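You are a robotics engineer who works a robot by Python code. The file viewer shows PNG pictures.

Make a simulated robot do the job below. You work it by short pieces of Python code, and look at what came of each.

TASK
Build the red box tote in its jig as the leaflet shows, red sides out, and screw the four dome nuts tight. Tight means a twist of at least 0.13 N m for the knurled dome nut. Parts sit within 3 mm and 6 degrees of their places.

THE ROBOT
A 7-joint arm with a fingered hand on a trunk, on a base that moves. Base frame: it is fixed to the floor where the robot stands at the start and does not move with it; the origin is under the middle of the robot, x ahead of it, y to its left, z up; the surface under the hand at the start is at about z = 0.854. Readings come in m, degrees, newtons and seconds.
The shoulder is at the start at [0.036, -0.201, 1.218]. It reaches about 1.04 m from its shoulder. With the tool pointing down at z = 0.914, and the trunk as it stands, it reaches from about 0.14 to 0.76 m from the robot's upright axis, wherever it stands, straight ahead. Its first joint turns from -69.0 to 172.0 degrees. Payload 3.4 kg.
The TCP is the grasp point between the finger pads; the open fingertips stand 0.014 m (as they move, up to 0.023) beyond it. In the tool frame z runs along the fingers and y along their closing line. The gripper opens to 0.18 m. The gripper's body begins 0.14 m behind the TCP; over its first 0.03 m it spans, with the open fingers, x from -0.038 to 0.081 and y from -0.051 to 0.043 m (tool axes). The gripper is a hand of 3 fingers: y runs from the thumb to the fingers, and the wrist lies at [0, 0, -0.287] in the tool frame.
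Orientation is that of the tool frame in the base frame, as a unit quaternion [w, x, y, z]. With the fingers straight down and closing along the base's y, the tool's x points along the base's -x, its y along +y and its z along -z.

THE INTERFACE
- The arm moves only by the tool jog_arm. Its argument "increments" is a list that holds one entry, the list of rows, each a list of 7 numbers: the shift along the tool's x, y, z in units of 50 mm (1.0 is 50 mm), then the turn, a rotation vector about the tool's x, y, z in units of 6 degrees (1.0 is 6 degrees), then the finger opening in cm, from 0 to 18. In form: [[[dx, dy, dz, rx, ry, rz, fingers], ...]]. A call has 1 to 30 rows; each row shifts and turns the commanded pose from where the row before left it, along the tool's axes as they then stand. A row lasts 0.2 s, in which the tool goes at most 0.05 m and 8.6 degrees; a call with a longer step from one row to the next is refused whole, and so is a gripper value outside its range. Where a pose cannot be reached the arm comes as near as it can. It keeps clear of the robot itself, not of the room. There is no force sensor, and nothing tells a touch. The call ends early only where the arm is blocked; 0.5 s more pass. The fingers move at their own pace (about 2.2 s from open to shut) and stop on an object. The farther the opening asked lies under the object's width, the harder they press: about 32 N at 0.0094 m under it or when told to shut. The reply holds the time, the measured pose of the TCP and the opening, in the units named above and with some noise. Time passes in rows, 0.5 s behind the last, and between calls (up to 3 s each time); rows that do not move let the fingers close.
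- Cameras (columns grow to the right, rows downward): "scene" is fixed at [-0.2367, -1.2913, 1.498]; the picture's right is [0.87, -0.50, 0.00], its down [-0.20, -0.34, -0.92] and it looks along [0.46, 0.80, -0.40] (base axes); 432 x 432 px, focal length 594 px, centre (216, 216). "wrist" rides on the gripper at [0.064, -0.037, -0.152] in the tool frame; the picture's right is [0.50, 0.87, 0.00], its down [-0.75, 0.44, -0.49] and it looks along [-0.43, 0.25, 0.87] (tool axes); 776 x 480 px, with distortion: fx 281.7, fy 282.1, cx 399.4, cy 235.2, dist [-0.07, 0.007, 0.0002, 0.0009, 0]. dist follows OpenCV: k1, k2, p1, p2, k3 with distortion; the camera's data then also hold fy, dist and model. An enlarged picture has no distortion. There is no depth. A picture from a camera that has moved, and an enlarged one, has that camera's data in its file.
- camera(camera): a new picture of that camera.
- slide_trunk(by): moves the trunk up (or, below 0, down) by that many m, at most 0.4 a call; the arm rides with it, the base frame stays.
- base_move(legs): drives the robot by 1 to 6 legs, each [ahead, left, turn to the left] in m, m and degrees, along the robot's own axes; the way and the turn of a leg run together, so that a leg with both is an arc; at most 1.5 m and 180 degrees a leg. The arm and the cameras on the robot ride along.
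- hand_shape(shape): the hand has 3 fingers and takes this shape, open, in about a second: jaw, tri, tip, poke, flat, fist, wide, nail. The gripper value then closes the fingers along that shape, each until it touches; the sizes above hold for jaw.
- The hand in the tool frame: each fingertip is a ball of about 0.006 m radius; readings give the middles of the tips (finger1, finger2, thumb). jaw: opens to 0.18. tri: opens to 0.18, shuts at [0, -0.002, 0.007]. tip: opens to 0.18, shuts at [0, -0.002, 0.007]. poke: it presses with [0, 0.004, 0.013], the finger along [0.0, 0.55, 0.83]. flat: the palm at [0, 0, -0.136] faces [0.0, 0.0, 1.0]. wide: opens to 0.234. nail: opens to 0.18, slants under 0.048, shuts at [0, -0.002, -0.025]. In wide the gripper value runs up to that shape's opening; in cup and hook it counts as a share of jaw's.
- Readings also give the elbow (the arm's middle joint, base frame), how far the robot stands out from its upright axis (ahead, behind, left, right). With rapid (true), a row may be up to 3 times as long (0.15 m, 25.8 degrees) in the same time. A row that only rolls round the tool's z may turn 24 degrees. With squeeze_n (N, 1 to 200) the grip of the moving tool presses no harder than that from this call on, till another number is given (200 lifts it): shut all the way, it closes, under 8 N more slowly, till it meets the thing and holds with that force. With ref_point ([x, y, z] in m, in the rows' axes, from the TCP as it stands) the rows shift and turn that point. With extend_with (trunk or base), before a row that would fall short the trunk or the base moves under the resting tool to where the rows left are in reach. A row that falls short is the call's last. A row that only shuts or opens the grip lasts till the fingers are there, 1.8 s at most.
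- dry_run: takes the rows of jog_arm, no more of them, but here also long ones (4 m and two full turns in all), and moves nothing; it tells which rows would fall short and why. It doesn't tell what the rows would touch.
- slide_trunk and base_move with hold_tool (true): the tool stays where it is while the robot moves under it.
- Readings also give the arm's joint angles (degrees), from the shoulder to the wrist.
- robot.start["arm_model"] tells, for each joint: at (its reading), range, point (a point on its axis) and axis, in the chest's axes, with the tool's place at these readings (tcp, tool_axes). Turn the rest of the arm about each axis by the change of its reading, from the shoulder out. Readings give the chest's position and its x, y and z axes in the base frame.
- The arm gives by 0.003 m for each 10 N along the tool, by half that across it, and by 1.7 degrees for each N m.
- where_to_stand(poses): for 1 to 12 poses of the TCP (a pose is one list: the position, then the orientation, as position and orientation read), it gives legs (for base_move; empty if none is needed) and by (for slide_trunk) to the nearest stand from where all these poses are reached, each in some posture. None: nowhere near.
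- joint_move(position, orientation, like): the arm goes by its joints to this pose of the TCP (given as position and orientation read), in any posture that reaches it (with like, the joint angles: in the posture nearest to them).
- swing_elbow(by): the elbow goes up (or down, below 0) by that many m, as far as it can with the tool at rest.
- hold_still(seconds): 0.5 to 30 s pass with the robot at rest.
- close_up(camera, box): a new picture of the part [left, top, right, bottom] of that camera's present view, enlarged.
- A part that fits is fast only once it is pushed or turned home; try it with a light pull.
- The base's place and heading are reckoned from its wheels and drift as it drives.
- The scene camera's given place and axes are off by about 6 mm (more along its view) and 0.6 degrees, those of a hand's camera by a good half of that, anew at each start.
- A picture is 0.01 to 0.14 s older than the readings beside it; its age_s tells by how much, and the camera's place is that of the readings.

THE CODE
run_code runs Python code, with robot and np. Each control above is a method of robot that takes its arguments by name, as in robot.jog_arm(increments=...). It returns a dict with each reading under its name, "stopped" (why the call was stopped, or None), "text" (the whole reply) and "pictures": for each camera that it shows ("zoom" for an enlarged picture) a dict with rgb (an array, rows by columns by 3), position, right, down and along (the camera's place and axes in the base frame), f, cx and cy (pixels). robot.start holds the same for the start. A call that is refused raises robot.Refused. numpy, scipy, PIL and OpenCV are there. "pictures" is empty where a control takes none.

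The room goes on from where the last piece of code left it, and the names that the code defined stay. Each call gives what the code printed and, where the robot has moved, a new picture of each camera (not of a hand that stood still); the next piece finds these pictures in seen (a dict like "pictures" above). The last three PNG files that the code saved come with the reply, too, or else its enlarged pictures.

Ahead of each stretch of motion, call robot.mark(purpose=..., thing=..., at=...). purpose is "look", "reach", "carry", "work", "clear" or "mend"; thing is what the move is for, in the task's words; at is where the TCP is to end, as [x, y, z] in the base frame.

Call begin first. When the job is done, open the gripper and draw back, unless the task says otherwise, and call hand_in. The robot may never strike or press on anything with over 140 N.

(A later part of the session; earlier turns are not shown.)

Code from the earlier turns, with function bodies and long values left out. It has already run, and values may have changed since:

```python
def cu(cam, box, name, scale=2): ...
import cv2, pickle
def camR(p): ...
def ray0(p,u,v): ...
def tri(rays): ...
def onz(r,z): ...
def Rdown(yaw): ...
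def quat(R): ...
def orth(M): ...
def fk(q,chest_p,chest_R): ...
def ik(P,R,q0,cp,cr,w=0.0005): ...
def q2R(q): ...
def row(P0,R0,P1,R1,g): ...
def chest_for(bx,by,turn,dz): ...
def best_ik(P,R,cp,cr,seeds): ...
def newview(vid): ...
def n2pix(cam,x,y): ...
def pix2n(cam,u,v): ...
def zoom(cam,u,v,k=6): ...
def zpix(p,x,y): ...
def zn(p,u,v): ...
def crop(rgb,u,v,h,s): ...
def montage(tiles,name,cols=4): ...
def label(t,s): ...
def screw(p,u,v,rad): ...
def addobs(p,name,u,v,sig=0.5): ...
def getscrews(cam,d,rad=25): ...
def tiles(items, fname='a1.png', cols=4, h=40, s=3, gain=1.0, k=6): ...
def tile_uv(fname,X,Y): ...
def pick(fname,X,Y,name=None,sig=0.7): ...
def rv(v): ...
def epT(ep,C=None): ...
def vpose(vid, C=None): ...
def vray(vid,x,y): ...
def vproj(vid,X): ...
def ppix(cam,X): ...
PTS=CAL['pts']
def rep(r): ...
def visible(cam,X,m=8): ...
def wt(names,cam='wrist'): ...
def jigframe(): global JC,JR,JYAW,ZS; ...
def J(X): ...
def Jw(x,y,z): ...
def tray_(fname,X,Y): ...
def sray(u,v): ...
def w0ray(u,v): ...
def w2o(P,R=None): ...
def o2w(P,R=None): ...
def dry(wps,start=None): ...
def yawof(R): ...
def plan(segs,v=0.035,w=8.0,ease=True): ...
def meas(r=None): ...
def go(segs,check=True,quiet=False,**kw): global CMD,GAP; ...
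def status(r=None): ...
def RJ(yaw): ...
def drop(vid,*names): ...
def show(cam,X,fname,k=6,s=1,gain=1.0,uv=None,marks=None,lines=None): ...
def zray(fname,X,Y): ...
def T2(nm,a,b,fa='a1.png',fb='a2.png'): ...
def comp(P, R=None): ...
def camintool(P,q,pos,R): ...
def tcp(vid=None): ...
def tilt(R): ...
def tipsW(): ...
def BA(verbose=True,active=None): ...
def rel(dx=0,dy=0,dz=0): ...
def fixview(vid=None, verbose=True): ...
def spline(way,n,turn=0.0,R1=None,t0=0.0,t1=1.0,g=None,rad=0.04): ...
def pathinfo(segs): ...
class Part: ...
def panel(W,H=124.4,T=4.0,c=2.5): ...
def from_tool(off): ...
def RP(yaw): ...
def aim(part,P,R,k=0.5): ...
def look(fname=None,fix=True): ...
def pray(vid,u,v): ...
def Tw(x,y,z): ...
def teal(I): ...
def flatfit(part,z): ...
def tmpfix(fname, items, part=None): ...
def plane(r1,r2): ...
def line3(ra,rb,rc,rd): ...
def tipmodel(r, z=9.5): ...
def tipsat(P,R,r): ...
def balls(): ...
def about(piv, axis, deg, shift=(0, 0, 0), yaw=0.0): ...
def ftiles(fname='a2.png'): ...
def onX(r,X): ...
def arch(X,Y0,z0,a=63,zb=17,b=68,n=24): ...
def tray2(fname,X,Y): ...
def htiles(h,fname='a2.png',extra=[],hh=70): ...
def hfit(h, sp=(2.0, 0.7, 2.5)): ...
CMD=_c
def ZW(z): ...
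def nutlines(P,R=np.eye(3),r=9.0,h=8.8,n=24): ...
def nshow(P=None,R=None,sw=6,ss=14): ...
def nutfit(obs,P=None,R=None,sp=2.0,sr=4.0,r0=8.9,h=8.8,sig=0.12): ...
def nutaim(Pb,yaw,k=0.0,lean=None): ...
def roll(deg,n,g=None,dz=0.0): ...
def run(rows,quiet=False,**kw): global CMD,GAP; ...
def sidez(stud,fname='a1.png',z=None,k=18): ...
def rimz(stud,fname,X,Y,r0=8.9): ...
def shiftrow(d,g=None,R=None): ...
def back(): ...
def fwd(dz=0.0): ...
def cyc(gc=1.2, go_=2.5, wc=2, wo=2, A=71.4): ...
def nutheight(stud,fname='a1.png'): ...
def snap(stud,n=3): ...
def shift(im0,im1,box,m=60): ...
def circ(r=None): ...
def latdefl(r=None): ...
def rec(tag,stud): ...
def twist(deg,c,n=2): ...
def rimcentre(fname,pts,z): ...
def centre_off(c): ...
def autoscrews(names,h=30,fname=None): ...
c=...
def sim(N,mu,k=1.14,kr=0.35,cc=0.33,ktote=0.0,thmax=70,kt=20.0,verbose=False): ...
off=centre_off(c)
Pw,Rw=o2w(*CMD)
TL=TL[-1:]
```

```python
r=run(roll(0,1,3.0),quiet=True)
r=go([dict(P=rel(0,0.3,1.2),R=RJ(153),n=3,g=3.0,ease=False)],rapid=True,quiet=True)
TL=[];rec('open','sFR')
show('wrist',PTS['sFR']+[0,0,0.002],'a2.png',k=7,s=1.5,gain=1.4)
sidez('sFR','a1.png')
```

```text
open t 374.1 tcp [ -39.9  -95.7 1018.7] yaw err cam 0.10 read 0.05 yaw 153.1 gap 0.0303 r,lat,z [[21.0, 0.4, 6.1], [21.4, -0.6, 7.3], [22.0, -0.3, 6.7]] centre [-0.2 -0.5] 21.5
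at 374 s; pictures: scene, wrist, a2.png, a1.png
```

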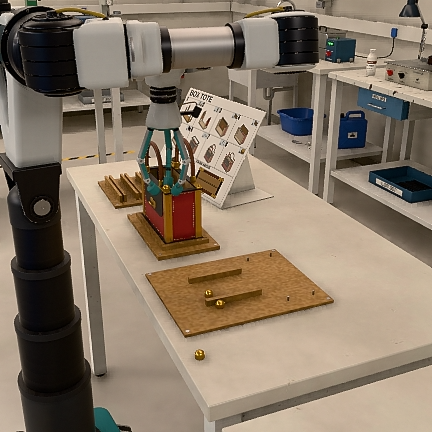

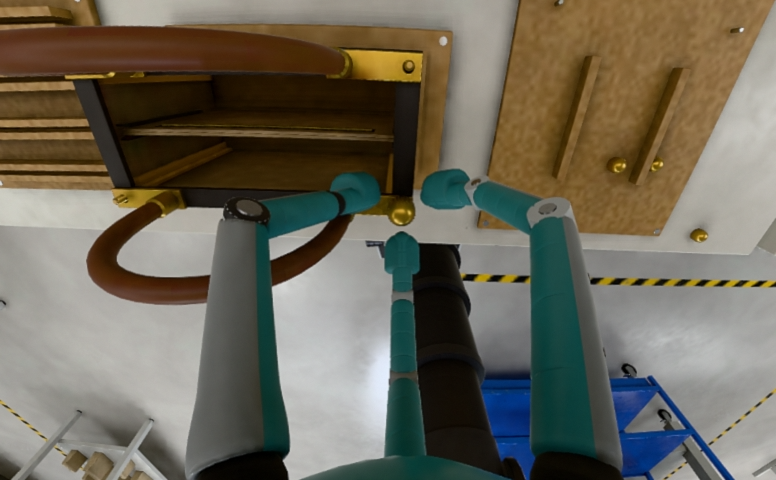

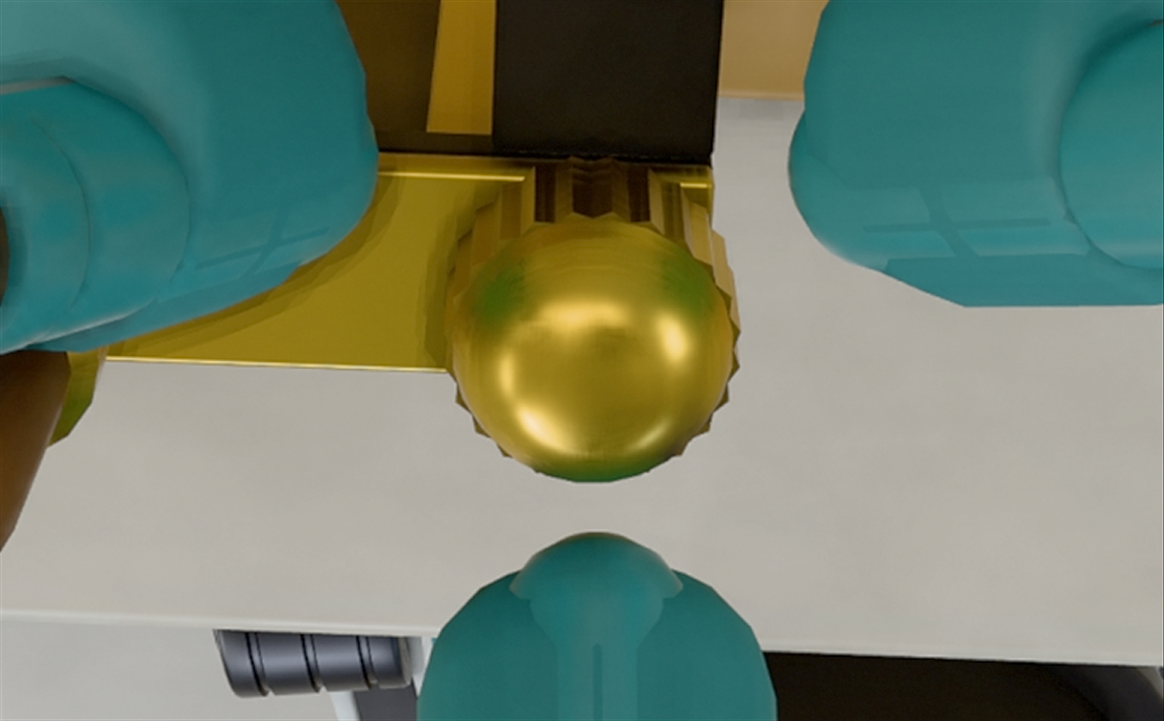

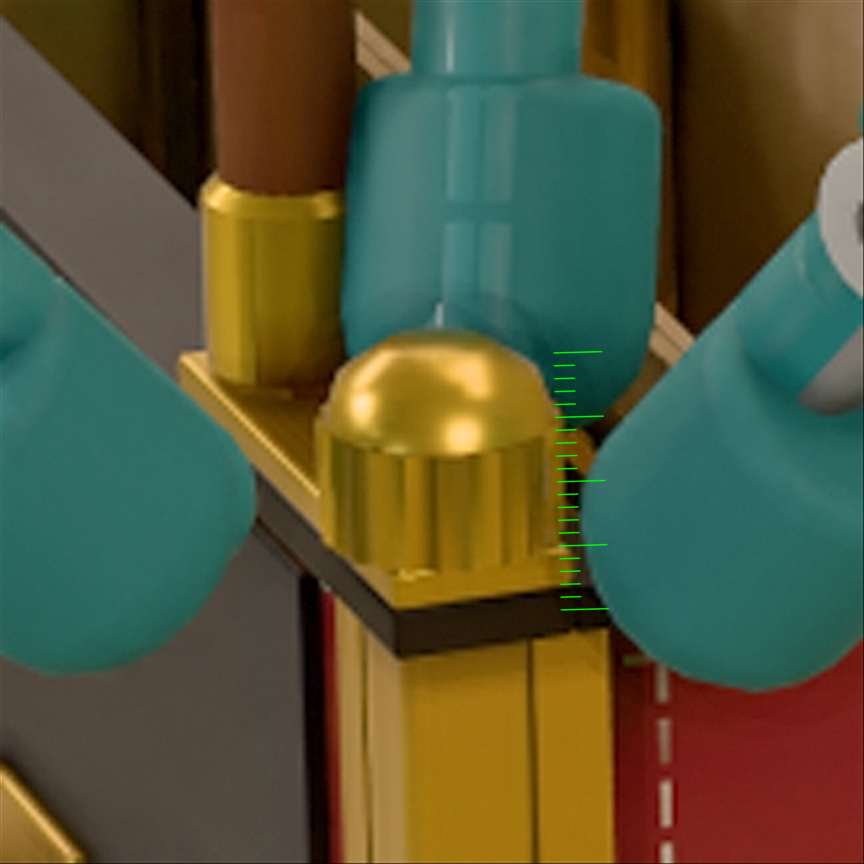

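```python
c,ph=rimcentre('a2.png',[(739,331),(738,366),(728,401),(709,431),(682,455),(457,402),(476,432),(504,456),(612,214),(574,214),(650,223),(536,222)],1010.9)
off=centre_off(c);print(off)
TL=[]
r=go([dict(P=rel(off[0],off[1],0.5),n=1)],quiet=True)
r=run(roll(0,3,0.0),quiet=True,squeeze_n=7);rec('7N','sFR')
for i in range(3):
    r=run(roll(22.5,1,0.0),quiet=True);rec('+%d'%(22.5*i+22.5),'sFR')
montage([cv2.resize(t,None,fx=1.4,fy=1.4,interpolation=cv2.INTER_CUBIC) for t in TL],'a3.png',2)
sidez('sFR','a1.png')
```

```text
centre [-40.45 -95.79   8.94] rms 0.03 tooth phase 10.5 [11.1 11.1 10.6 10.7 10.9 10.3 10.3 10.5 10.4  9.8 10.5  9.6]
[-0.9926  1.1849]
7N t 376.7 tcp [ -41.3  -94.7 1019.3] yaw err cam 0.10 read 0.05 yaw 153.1 gap 0.0099 r,lat,z [[6.6, -0.4, 6.6], [14.2, 0.2, 7.2], [7.3, -0.5, 5.7]] centre [-3.9  1.9] 9.8
+22 t 377.6 tcp [ -40.5  -95.4 1019.4] yaw err cam -0.00 read 0.01 yaw 130.5 gap 0.0099 r,lat,z [[7.7, -3.4, 5.5], [14.1, -3.9, 5.7], [7.3, -0.5, 5.7]] centre [-2.1  3.4] 10.8
+45 t 378.5 tcp [ -41.6  -94.4 1019.8] yaw err cam 0.29 read 0.26 yaw 108.3 gap 0.0072 r,lat,z [[6.7, 1.0, 6.6], [7.2, 5.4, 3.5], [1.9, -0.1, 4.6]] centre [-3.7  6.8] 9.4
+67 t 379.6 tcp [ -42.4  -99.7 1022.5] yaw err cam 1.72 read 1.34 yaw 87.2 gap 0.0 r,lat,z [[4.5, -0.3, 6.9], [4.1, 5.1, 6.3], [3.1, -0.2, 7.2]] centre [-2.5  3. ] 6.5
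at 382 s; pictures: scene, wrist, a3.png, a1.png
```

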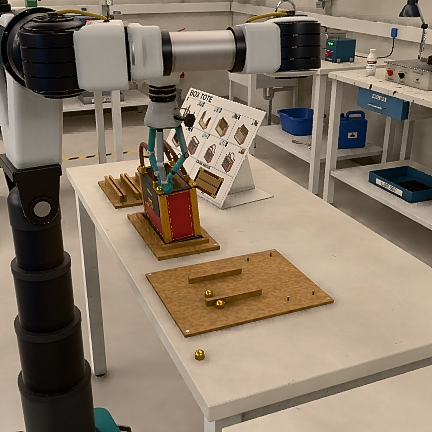

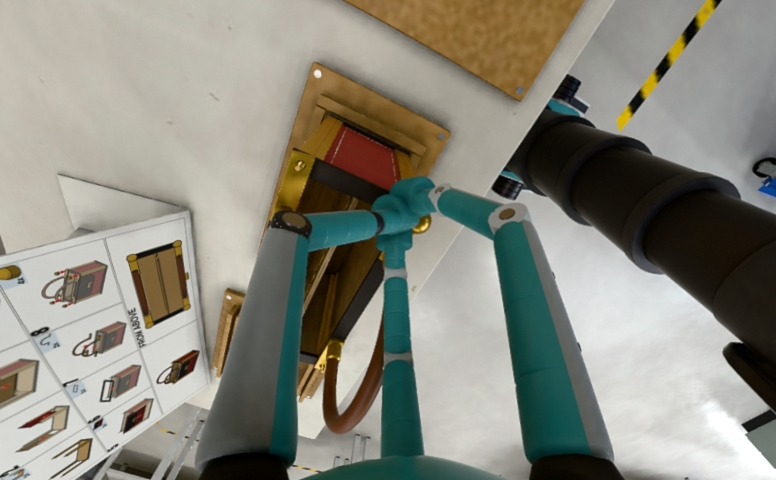

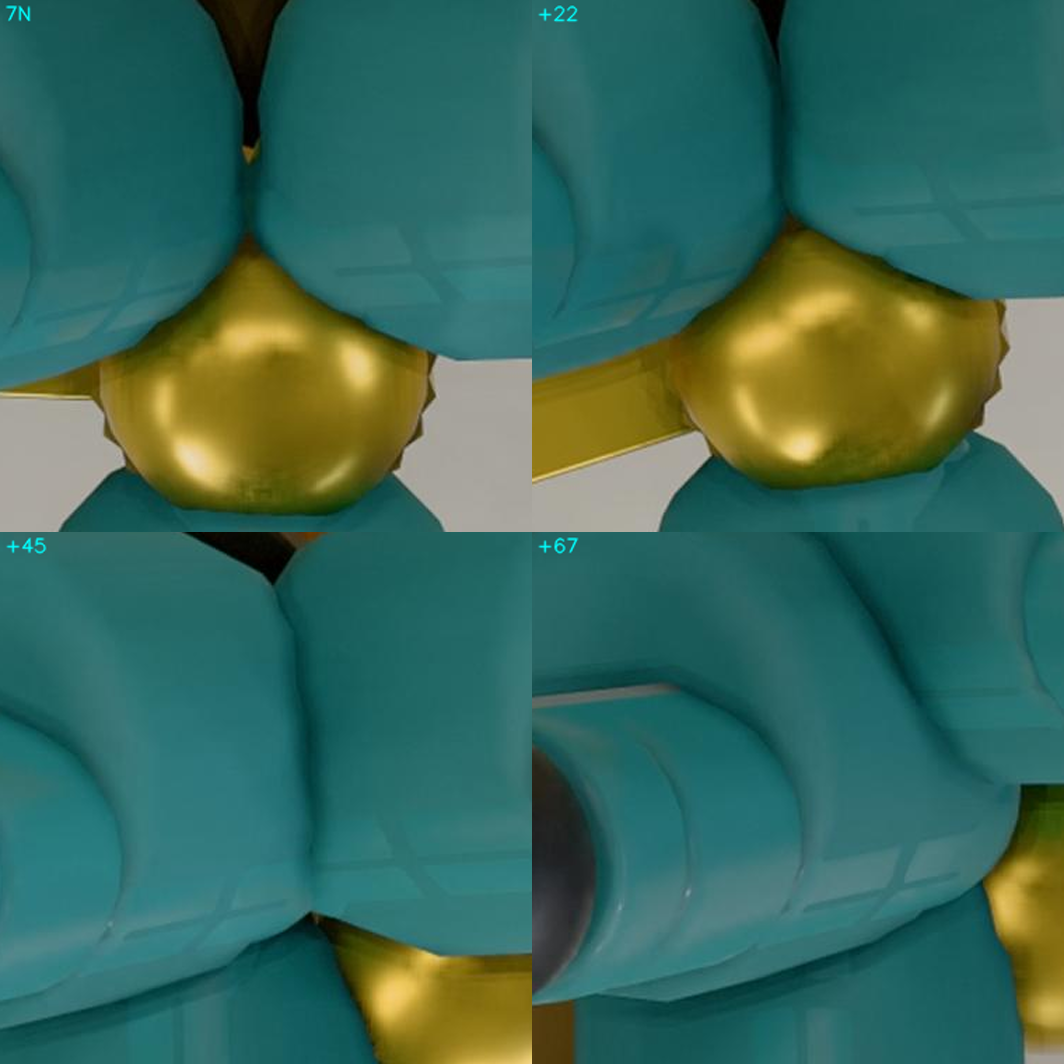

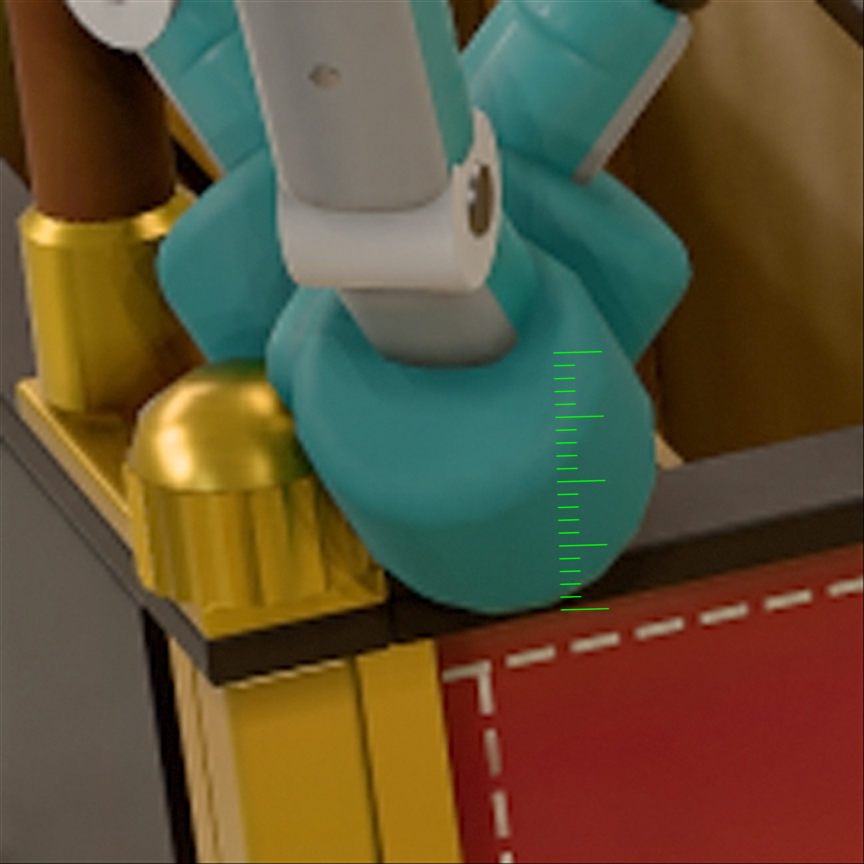

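```python
show('scene',Jw(0,-40,975),'a3.png',k=3.0,s=2,gain=1.3,lines=[(Jw(x,y,850),Jw(x,y,1002)) for x,y in [(-47,-102),(47,-102),(-47,102)]])
show('scene',Jw(0,-100,865),'a1.png',k=6,s=2,gain=1.5)
show('wrist',None,'a2.png',k=2.2,s=1.5,gain=1.4,uv=(385,290),marks=balls())
print([J(b).round(1) for b in balls()]);status()
```

```text
[array([ -44.5, -103.5, 1013.2]), array([ -39.6,  -93.6, 1014. ]), array([ -39.2,  -99.5, 1013. ])]
t 379.6 jig [ -41.6 -100.8 1025. ] yaw 86.84 err mm [ 1.8 -4.6  3.4] err deg [ 0.67 -0.96  1.34] gap 0.0 q [92.0, 20.0, -100.1, 118.4, -94.2, 80.7, 108.9] 
   tips [[4.0, 2.0, 6.9], [-6.1, -2.4, 6.3], [-0.2, -3.1, 7.2]] base [-0.0012, -0.1428, -0.3] chest [0.0028, -0.1494, 1.3654]
at 385 s; pictures: a3.png, a1.png, a2.png
```

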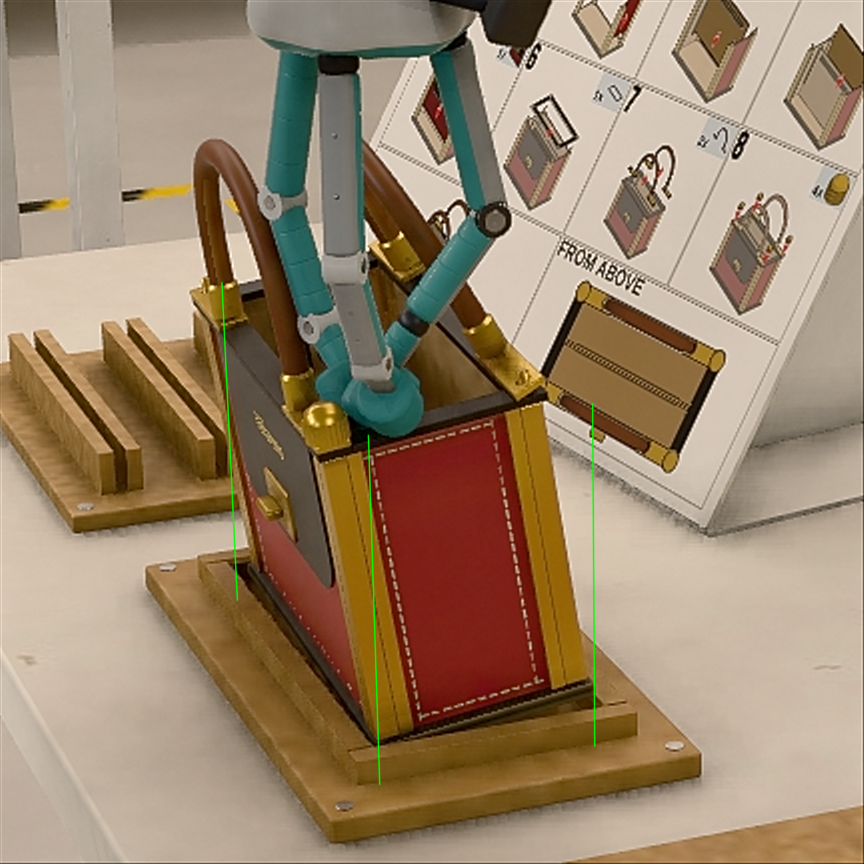

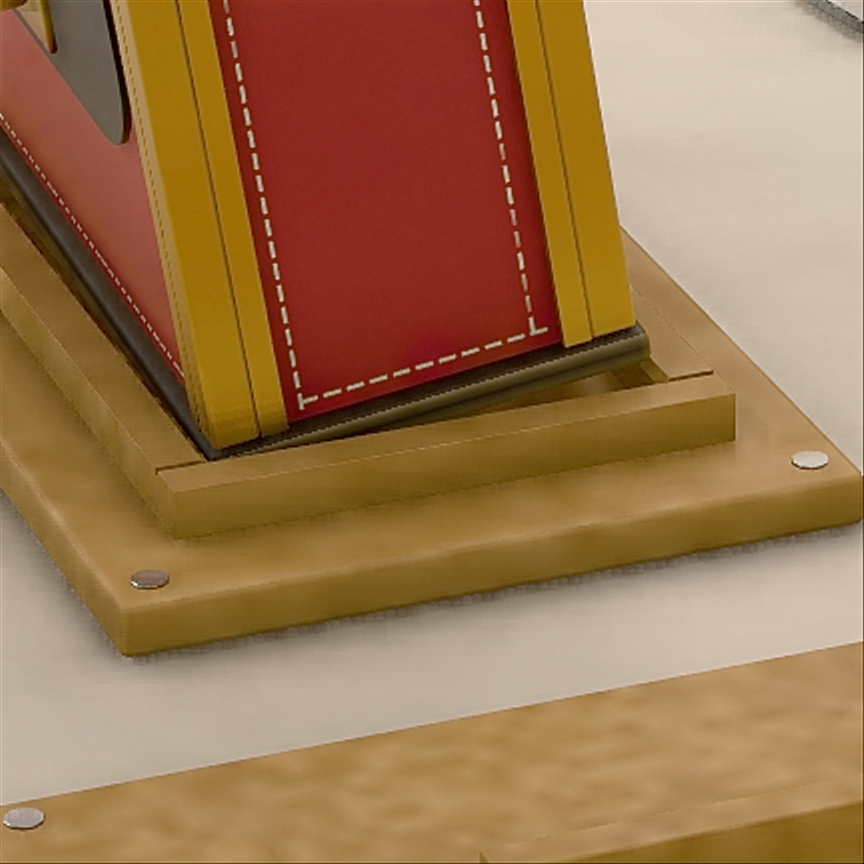

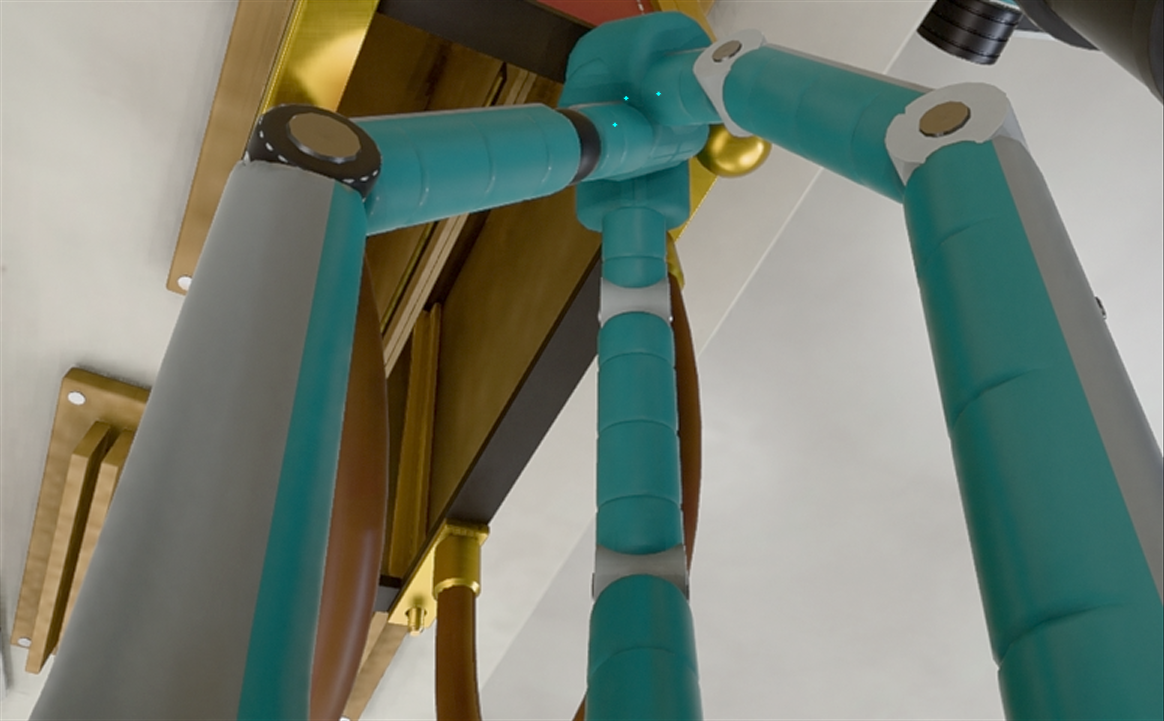

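```python
robot.mark(purpose='mend',thing='tote',at=w2o(rel(22,-5,5)).tolist())
r=go([dict(P=rel(2,-4,3.5),n=2,ease=False),dict(P=rel(22,-5,5),n=8,ease=False)])
look()
show('scene',Jw(0,-40,975),'a3.png',k=3.0,s=2,gain=1.3,lines=[(Jw(x,y,850),Jw(x,y,1002)) for x,y in [(-47,-102),(47,-102),(-47,102)]])
show('scene',Jw(0,-100,865),'a1.png',k=6,s=2,gain=1.5)
show('wrist',None,'a2.png',k=2.2,s=1.5,gain=1.4,uv=(385,290),marks=balls())
```

```text
t 387.4 jig [ -22.4  -99.6 1025.8] yaw 85.46 err mm [-1.   1.7 -0.8] err deg [ 0.41 -0.07 -0.04] gap 0.0 q [91.8, 21.6, -99.8, 115.4, -92.8, 80.9, 105.5] 
   tips [[-2.6, -10.3, 3.5], [-5.4, 0.0, 8.2], [0.1, 7.1, 4.0]] base [-0.0011, -0.1424, -0.3] chest [0.0048, -0.1457, 1.3649]
jFR area ratio 0.8 dropped; w121 corr [ 1.51 -0.02  0.23  0.   -0.05 -0.12] {'tFL': [-0.0, 0.5], 'jBR': [-0.1, -0.5]} 
  tcp [ -19.6  -99.6 1024.2] yaw 85.45 tilt [0.   0.18] | cmd [ -21.4 -101.2 1026.6] 85.5 [0. 0.]
at 390 s; pictures: scene, wrist, a3.png, a1.png, a2.png
```

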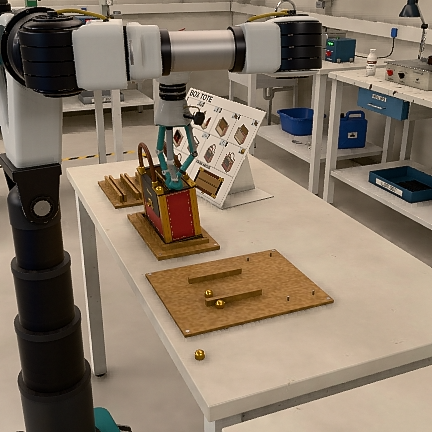

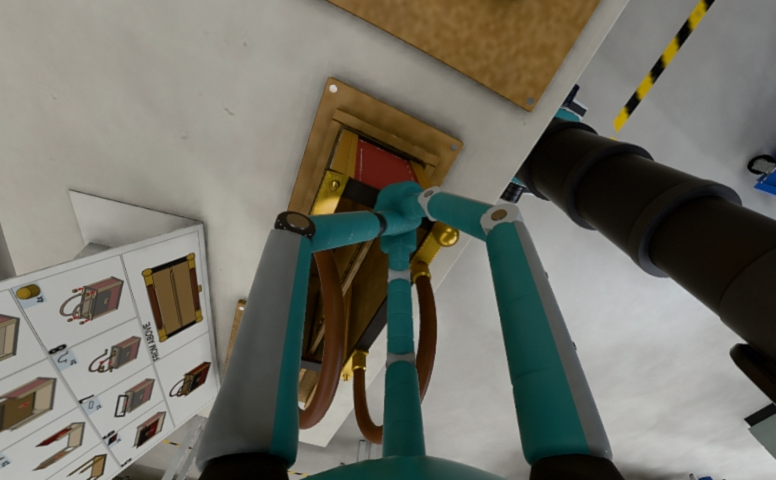

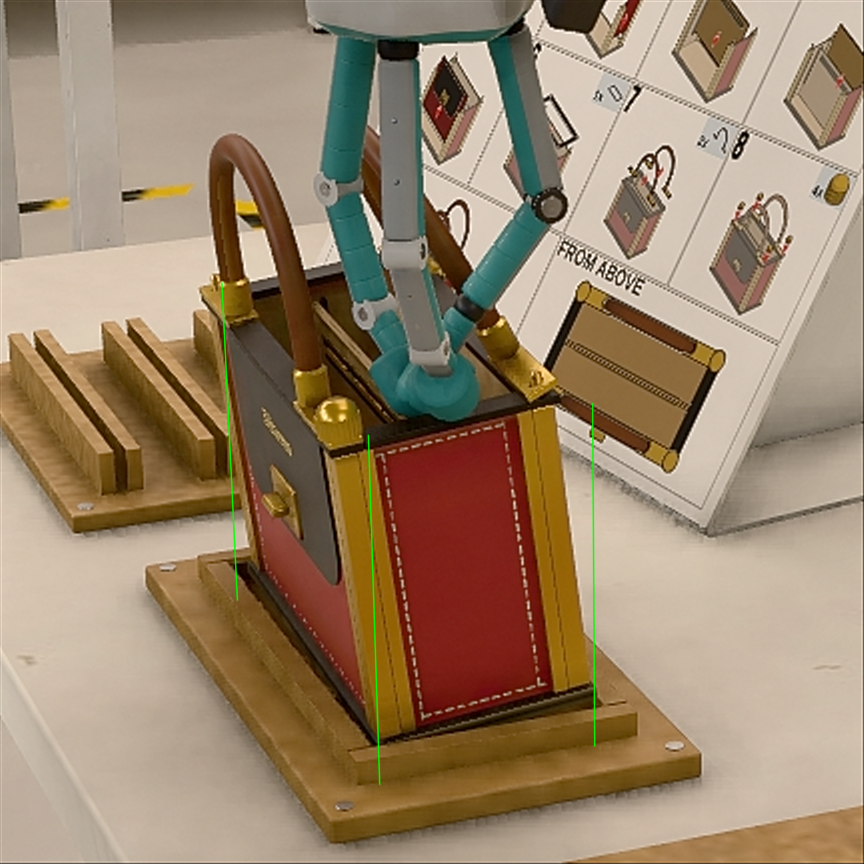

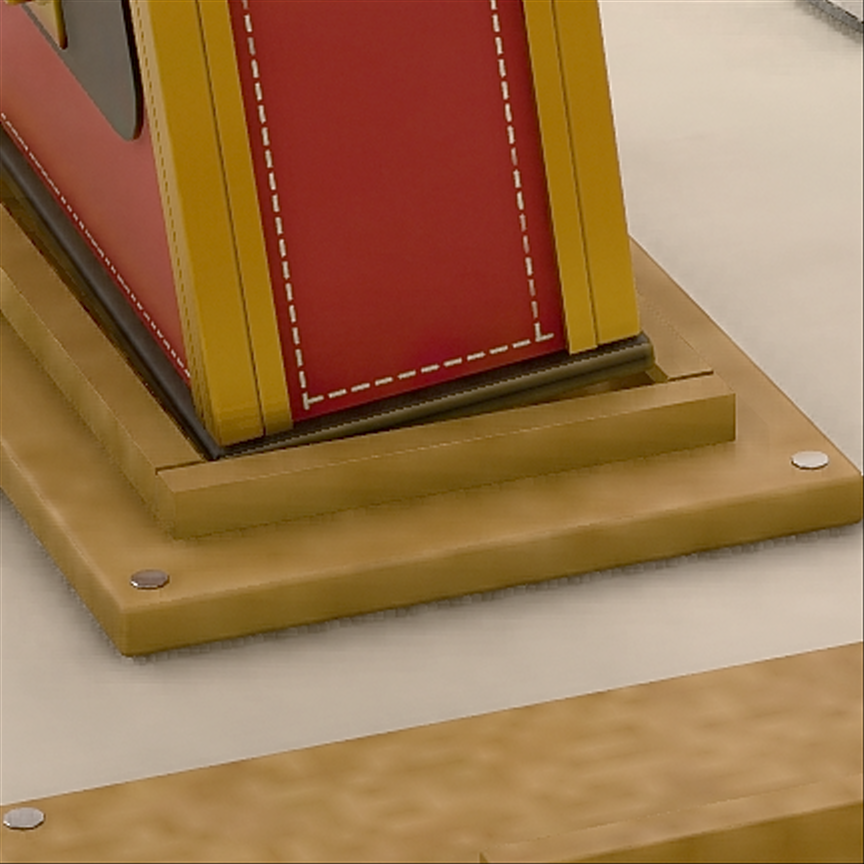

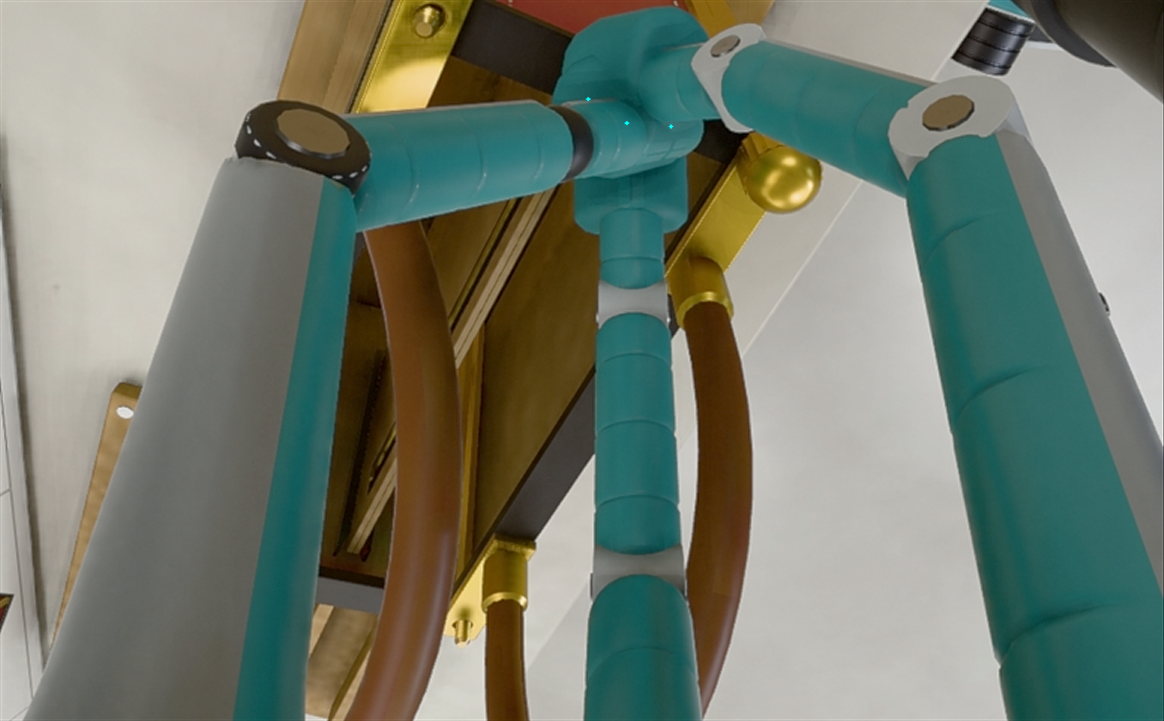

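```python
TM={'FL':(-41,96,0),'FR':(-41,-96,0),'BL':(41,96,0),'BR':(41,-96,0),'nFR':(-41,-96,1.9)}
ax=JR@np.array([0,1.,0]);piv=Jw(-48,0,858);Rt=rv(-ax*np.radians(4.8))
tote=Part(TM,[],piv+Rt@(Jw(1,0.3,1009.1)-piv),Rt@JR)
tiles([(k,c,ppix(c,tote.w(k))) for c,k in [('wrist','FL'),('wrist','BR'),('wrist','nFR'),('wrist','BL'),('scene','FL'),('scene','BR'),('scene','nFR'),('scene','BL')]],'a1.png',cols=4,h=75,s=2,gain=1.4)
show('scene',Jw(-50,60,868),'a2.png',k=8,s=2,gain=1.6)
show('wrist',Jw(30,-100,862),'a3.png',k=6,s=1.5,gain=1.6)
```

```text
at 394 s; pictures: a1.png, a2.png, a3.png
```

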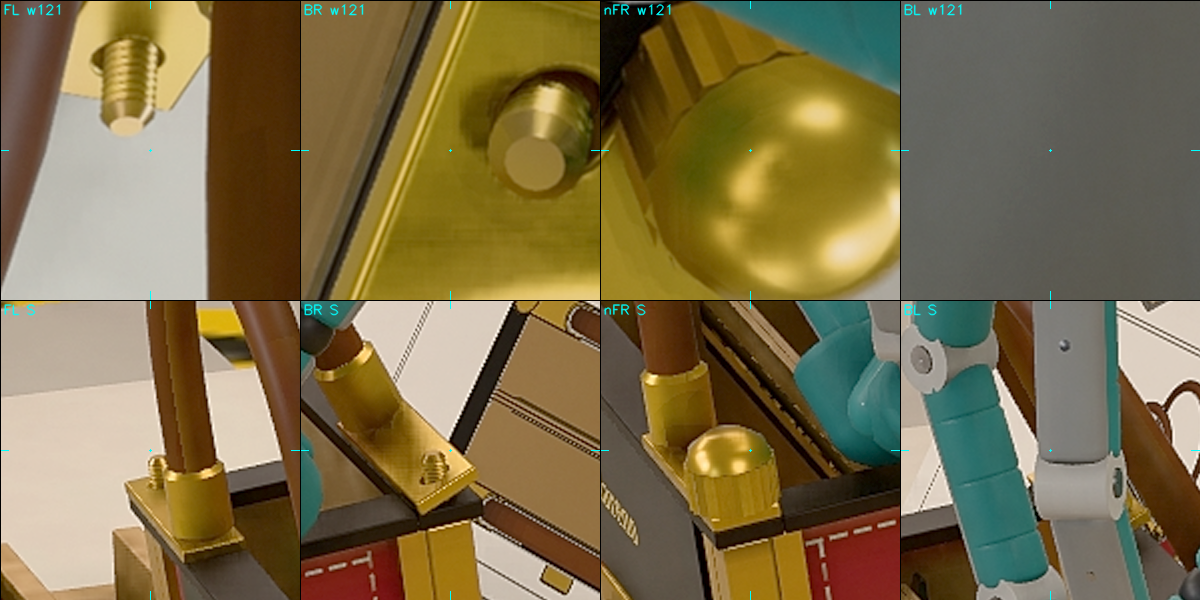

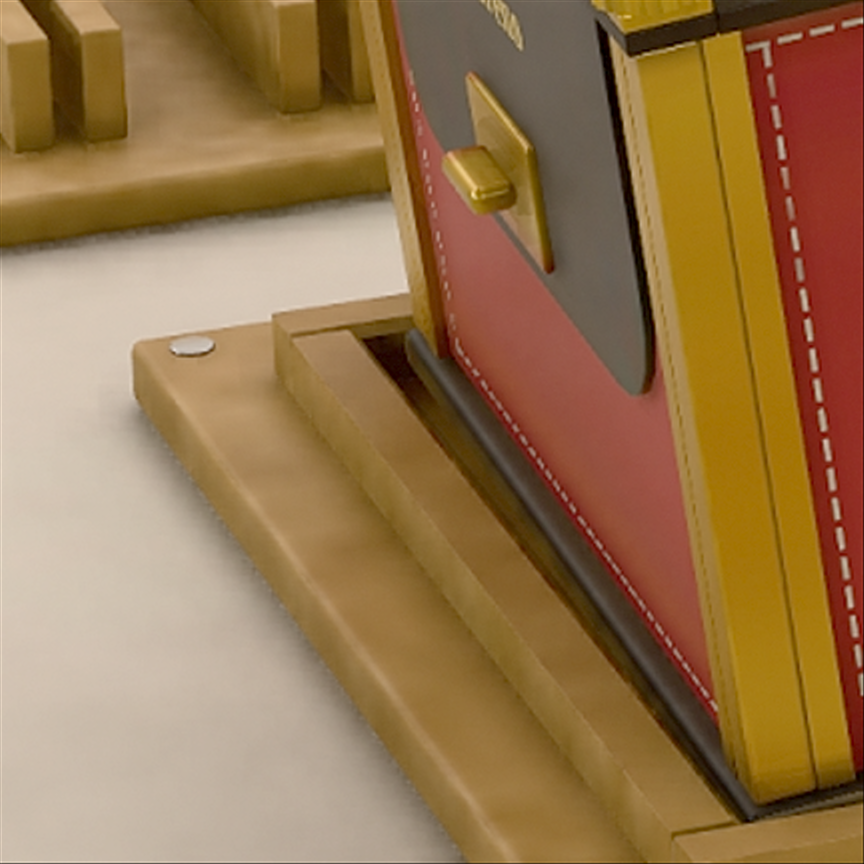

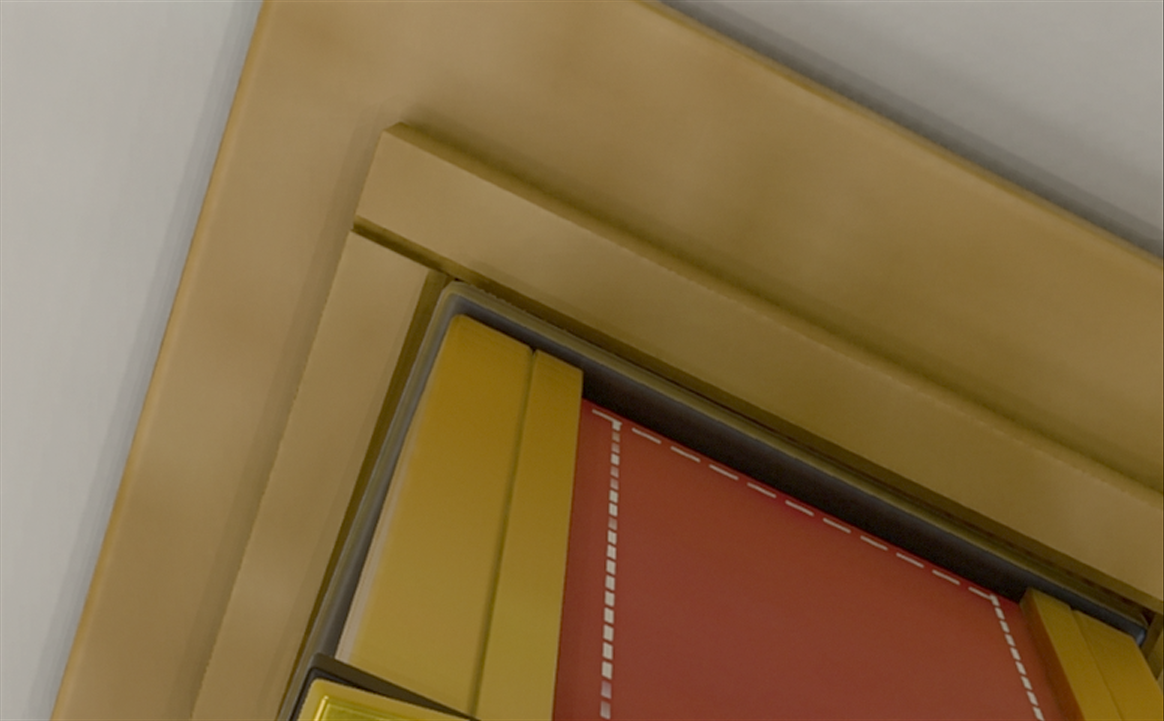

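```python
tote.obs=[]
tote.pick('a1.png',126,127,'FL');tote.pick('a1.png',535,163,'BR');tote.pick('a1.png',157,458,'FL');tote.pick('a1.png',433,454,'BR');tote.pick('a1.png',730,461,'nFR',1.5);tote.pick('a1.png',786,176,'nFR',4)
tote.fit(0.01,5)
for nm,p in dict(bFL=(-48,103,-151),bBL=(48,103,-151),bFR=(-48,-103,-151),bBR=(48,-103,-151),postBL=(47,96,-125),panel=(42.5,70,-125),postBL70=(47,96,-55)).items(): print(nm,J(tote.w(p)).round(1))
print([ (k,J(PTS[k]).round(1)) for k in ('jBR','jBL','jFL','jFR')])
for nm,(X,Y),z in [('fence corner',(352,231),866),('fence in',(428,270),866)]: print(nm,J(onz(zray('a3.png',X,Y),ZW(z))).round(1))
```

```text
fit [('w121', 'FL', [0.3, -0.1]), ('w121', 'BR', [-0.2, 0.1]), ('S', 'FL', [0.9, -0.4]), ('S', 'BR', [-0.3, 0.4]), ('S', 'nFR', [-0.4, 0.2]), ('w121', 'nFR', [0.7, -0.1])] 
 moved [-1.   0.1 -1.2] [-0.04 -1.61 -1.81] sd [0.08 0.18 0.25 0.11 0.42 0.05]
 part at [ -12.8    0.4 1011.5] yaw -1.82 tiltY -6.41 tiltX -0.22 {}
bFL [-40.4 104.3 856. ]
bBL [ 55.  101.3 866.8]
bFR [ -46.9 -101.6  856.1]
bBR [  48.5 -104.6  866.8]
postBL [ 50.9  94.4 892.5]
panel [ 45.6  68.6 892. ]
postBL70 [ 43.   94.7 962.1]
[('jBR', array([  71.1, -131. ,  858.8])), ('jBL', array([ 71. , 130.9, 858.8])), ('jFL', array([-71. , 130.8, 858.8])), ('jFR', array([ -70.9, -131.1,  858.8]))]
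fence corner [  60.9 -103.2  866. ]
fence in [  51.3 -102.9  866. ]
at 394 s; pictures: none, as the robot has not moved
```

```python
G=Jw(127,31,895)
robot.mark(purpose='mend',thing='tote',at=w2o(G).tolist())
segs=spline([Jw(-18,-160,1032),Jw(150,-150,1030),Jw(140,10,975),G],24,R1=RJ(105),t0=0.2,t1=0.6,g=lambda i:2.0 if i<9 else 16.0,rad=0.05)
for s in segs: print(J(s['P']).round(0),s['g'],end=' ')
r=go(segs)
look()
print([J(b).round(1) for b in balls()])
show('wrist',Jw(52,92,885),'a2.png',k=4,s=1.5,gain=1.5,marks=balls())
show('scene',Jw(40,0,950),'a3.png',k=2.8,s=2,gain=1.3)
```

```text
[ -21. -105. 1027.] 2.0 [ -20. -115. 1028.] 2.0 [ -17. -131. 1029.] 2.0 [  -6. -148. 1031.] 2.0 [  13. -156. 1031.] 2.0 [  34. -157. 1031.] 2.0 [  55. -156. 1031.] 2.0 [  76. -154. 1031.] 2.0 [  96. -153. 1031.] 2.0 [ 117. -150. 1030.] 16.0 [ 135. -141. 1027.] 16.0 [ 145. -124. 1021.] 16.0 [ 147. -104. 1014.] 16.0 [ 146.  -85. 1008.] 16.0 [ 145.  -65. 1001.] 16.0 [143. -45. 994.] 16.0 [142. -26. 987.] 16.0 [140.  -8. 976.] 16.0 [138.   6. 961.] 16.0 [135.  17. 943.] 16.0 [132.  23. 924.] 16.0 [129.  27. 909.] 16.0 [128.  30. 899.] 16.0 [127.  31. 895.] 16.0 t 399.4 jig [126.6  33.5 894. ] yaw 104.93 err mm [-0.4  2.5 -1. ] err deg [ 0.13  0.19 -0.07] gap 0.1595 q [79.3, 1.5, -103.3, 66.8, -95.0, 73.3, 59.5] 
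   tips [[73.9, 42.8, 7.1], [-74.4, 42.9, 7.9], [0.1, -86.1, 6.9]] base [-0.0011, -0.1424, -0.3] chest [0.0058, -0.1444, 1.3658]
jBR area ratio 0.8 dropped; w122 corr [ 1.34 -0.32  0.48  0.01 -0.03 -0.05] {'rBR': [-0.4, -0.1], 'jBL': [0.3, 0.0]} 
  tcp [128.4  33.5 892.6] yaw 104.93 tilt [0.02 0.05] | cmd [127.  31. 895.] 105.0 [0. 0.]
[array([106. , -48.9, 883.1]), array([ 67.7,  94.4, 882.4]), array([211.6,  55.6, 883.5])]
at 399 s; pictures: scene, wrist, a2.png, a3.png
```

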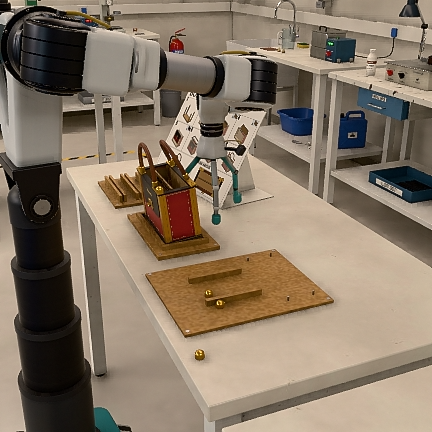

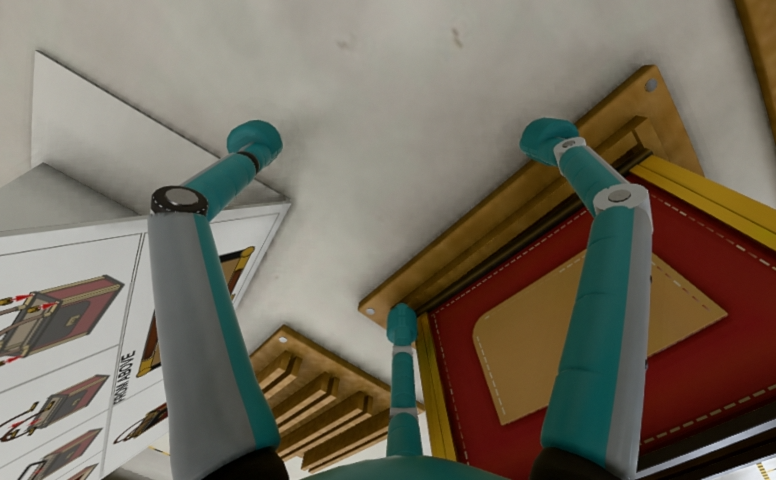

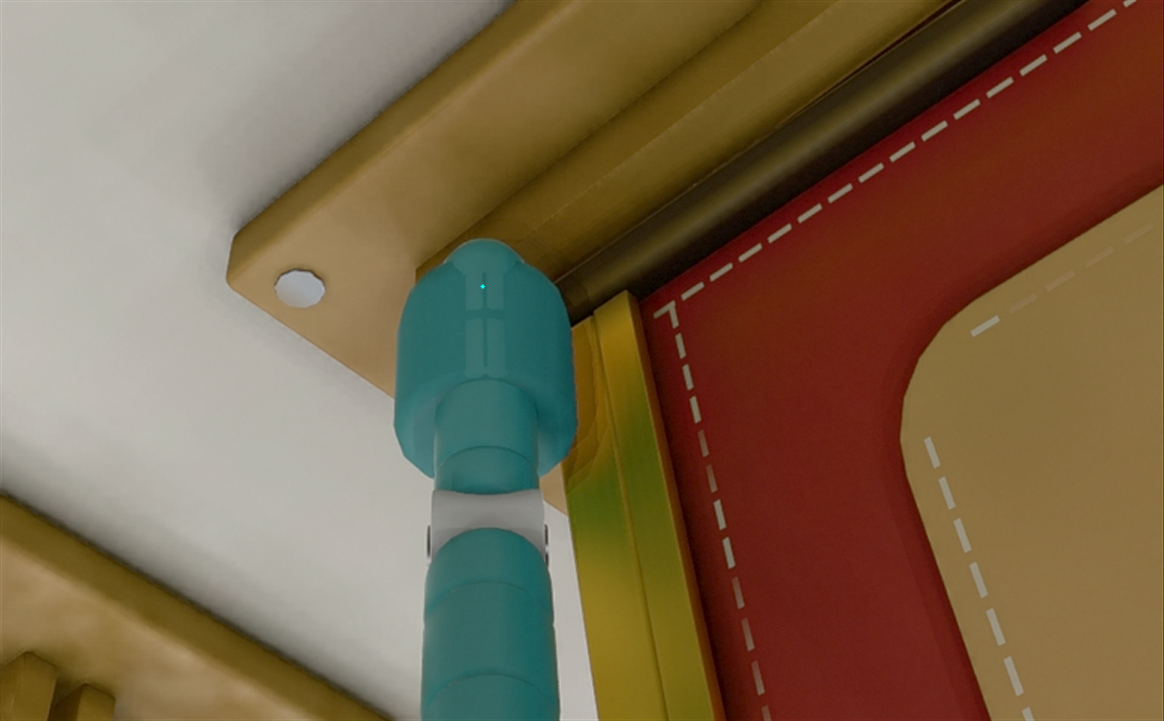

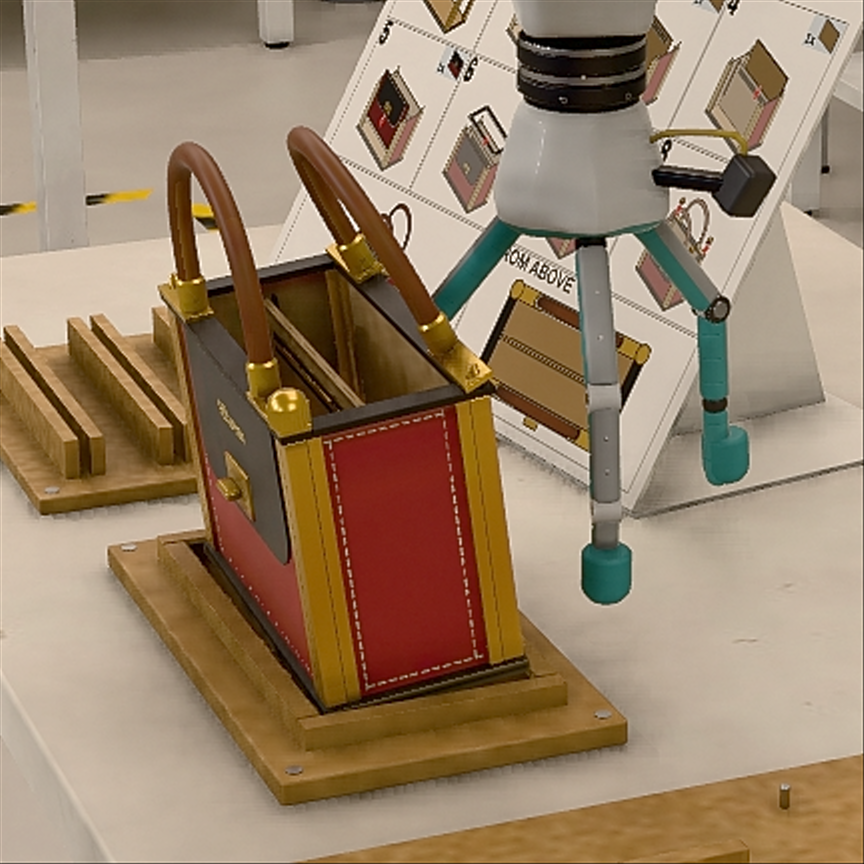

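```python
r=go([dict(P=rel(-9,-2,0),n=2,ease=False),dict(P=rel(-19,-3,0),n=5,ease=False)])
look()
print([J(b).round(1) for b in balls()])
show('wrist',Jw(52,92,885),'a2.png',k=4,s=1.5,gain=1.5,marks=balls())
show('scene',Jw(40,0,950),'a3.png',k=2.8,s=2,gain=1.3)
show('scene',Jw(-50,60,868),'a1.png',k=8,s=1.5,gain=1.6)
```

```text
t 401.3 jig [111.4  30.9 894.2] yaw 104.36 err mm [ 3.4  2.9 -0.8] err deg [ 0.03  0.25 -0.64] gap 0.159 q [79.6, 2.4, -103.7, 70.7, -95.7, 73.3, 63.2] 
   tips [[73.9, 42.8, 7.1], [-73.3, 39.4, 7.6], [0.1, -86.1, 6.9]] base [-0.0011, -0.1424, -0.3] chest [0.006, -0.1443, 1.3665]
w123 corr [ 1.93  0.16 -0.55 -0.   -0.04 -0.  ] {'jBR': [-0.0, -0.1], 'rBR': [0.1, -0.1], 'jBL': [-0.1, 0.0]} 
  tcp [112.   29.9 893.4] yaw 104.32 tilt [-0.19  0.07] | cmd [108.  28. 895.] 105.0 [0. 0.]
[array([ 88.7, -52.3, 884. ]), array([ 55.6,  91.1, 883.7]), array([195.4,  51.1, 883.9])]
at 401 s; pictures: scene, wrist, a2.png, a3.png, a1.png
```

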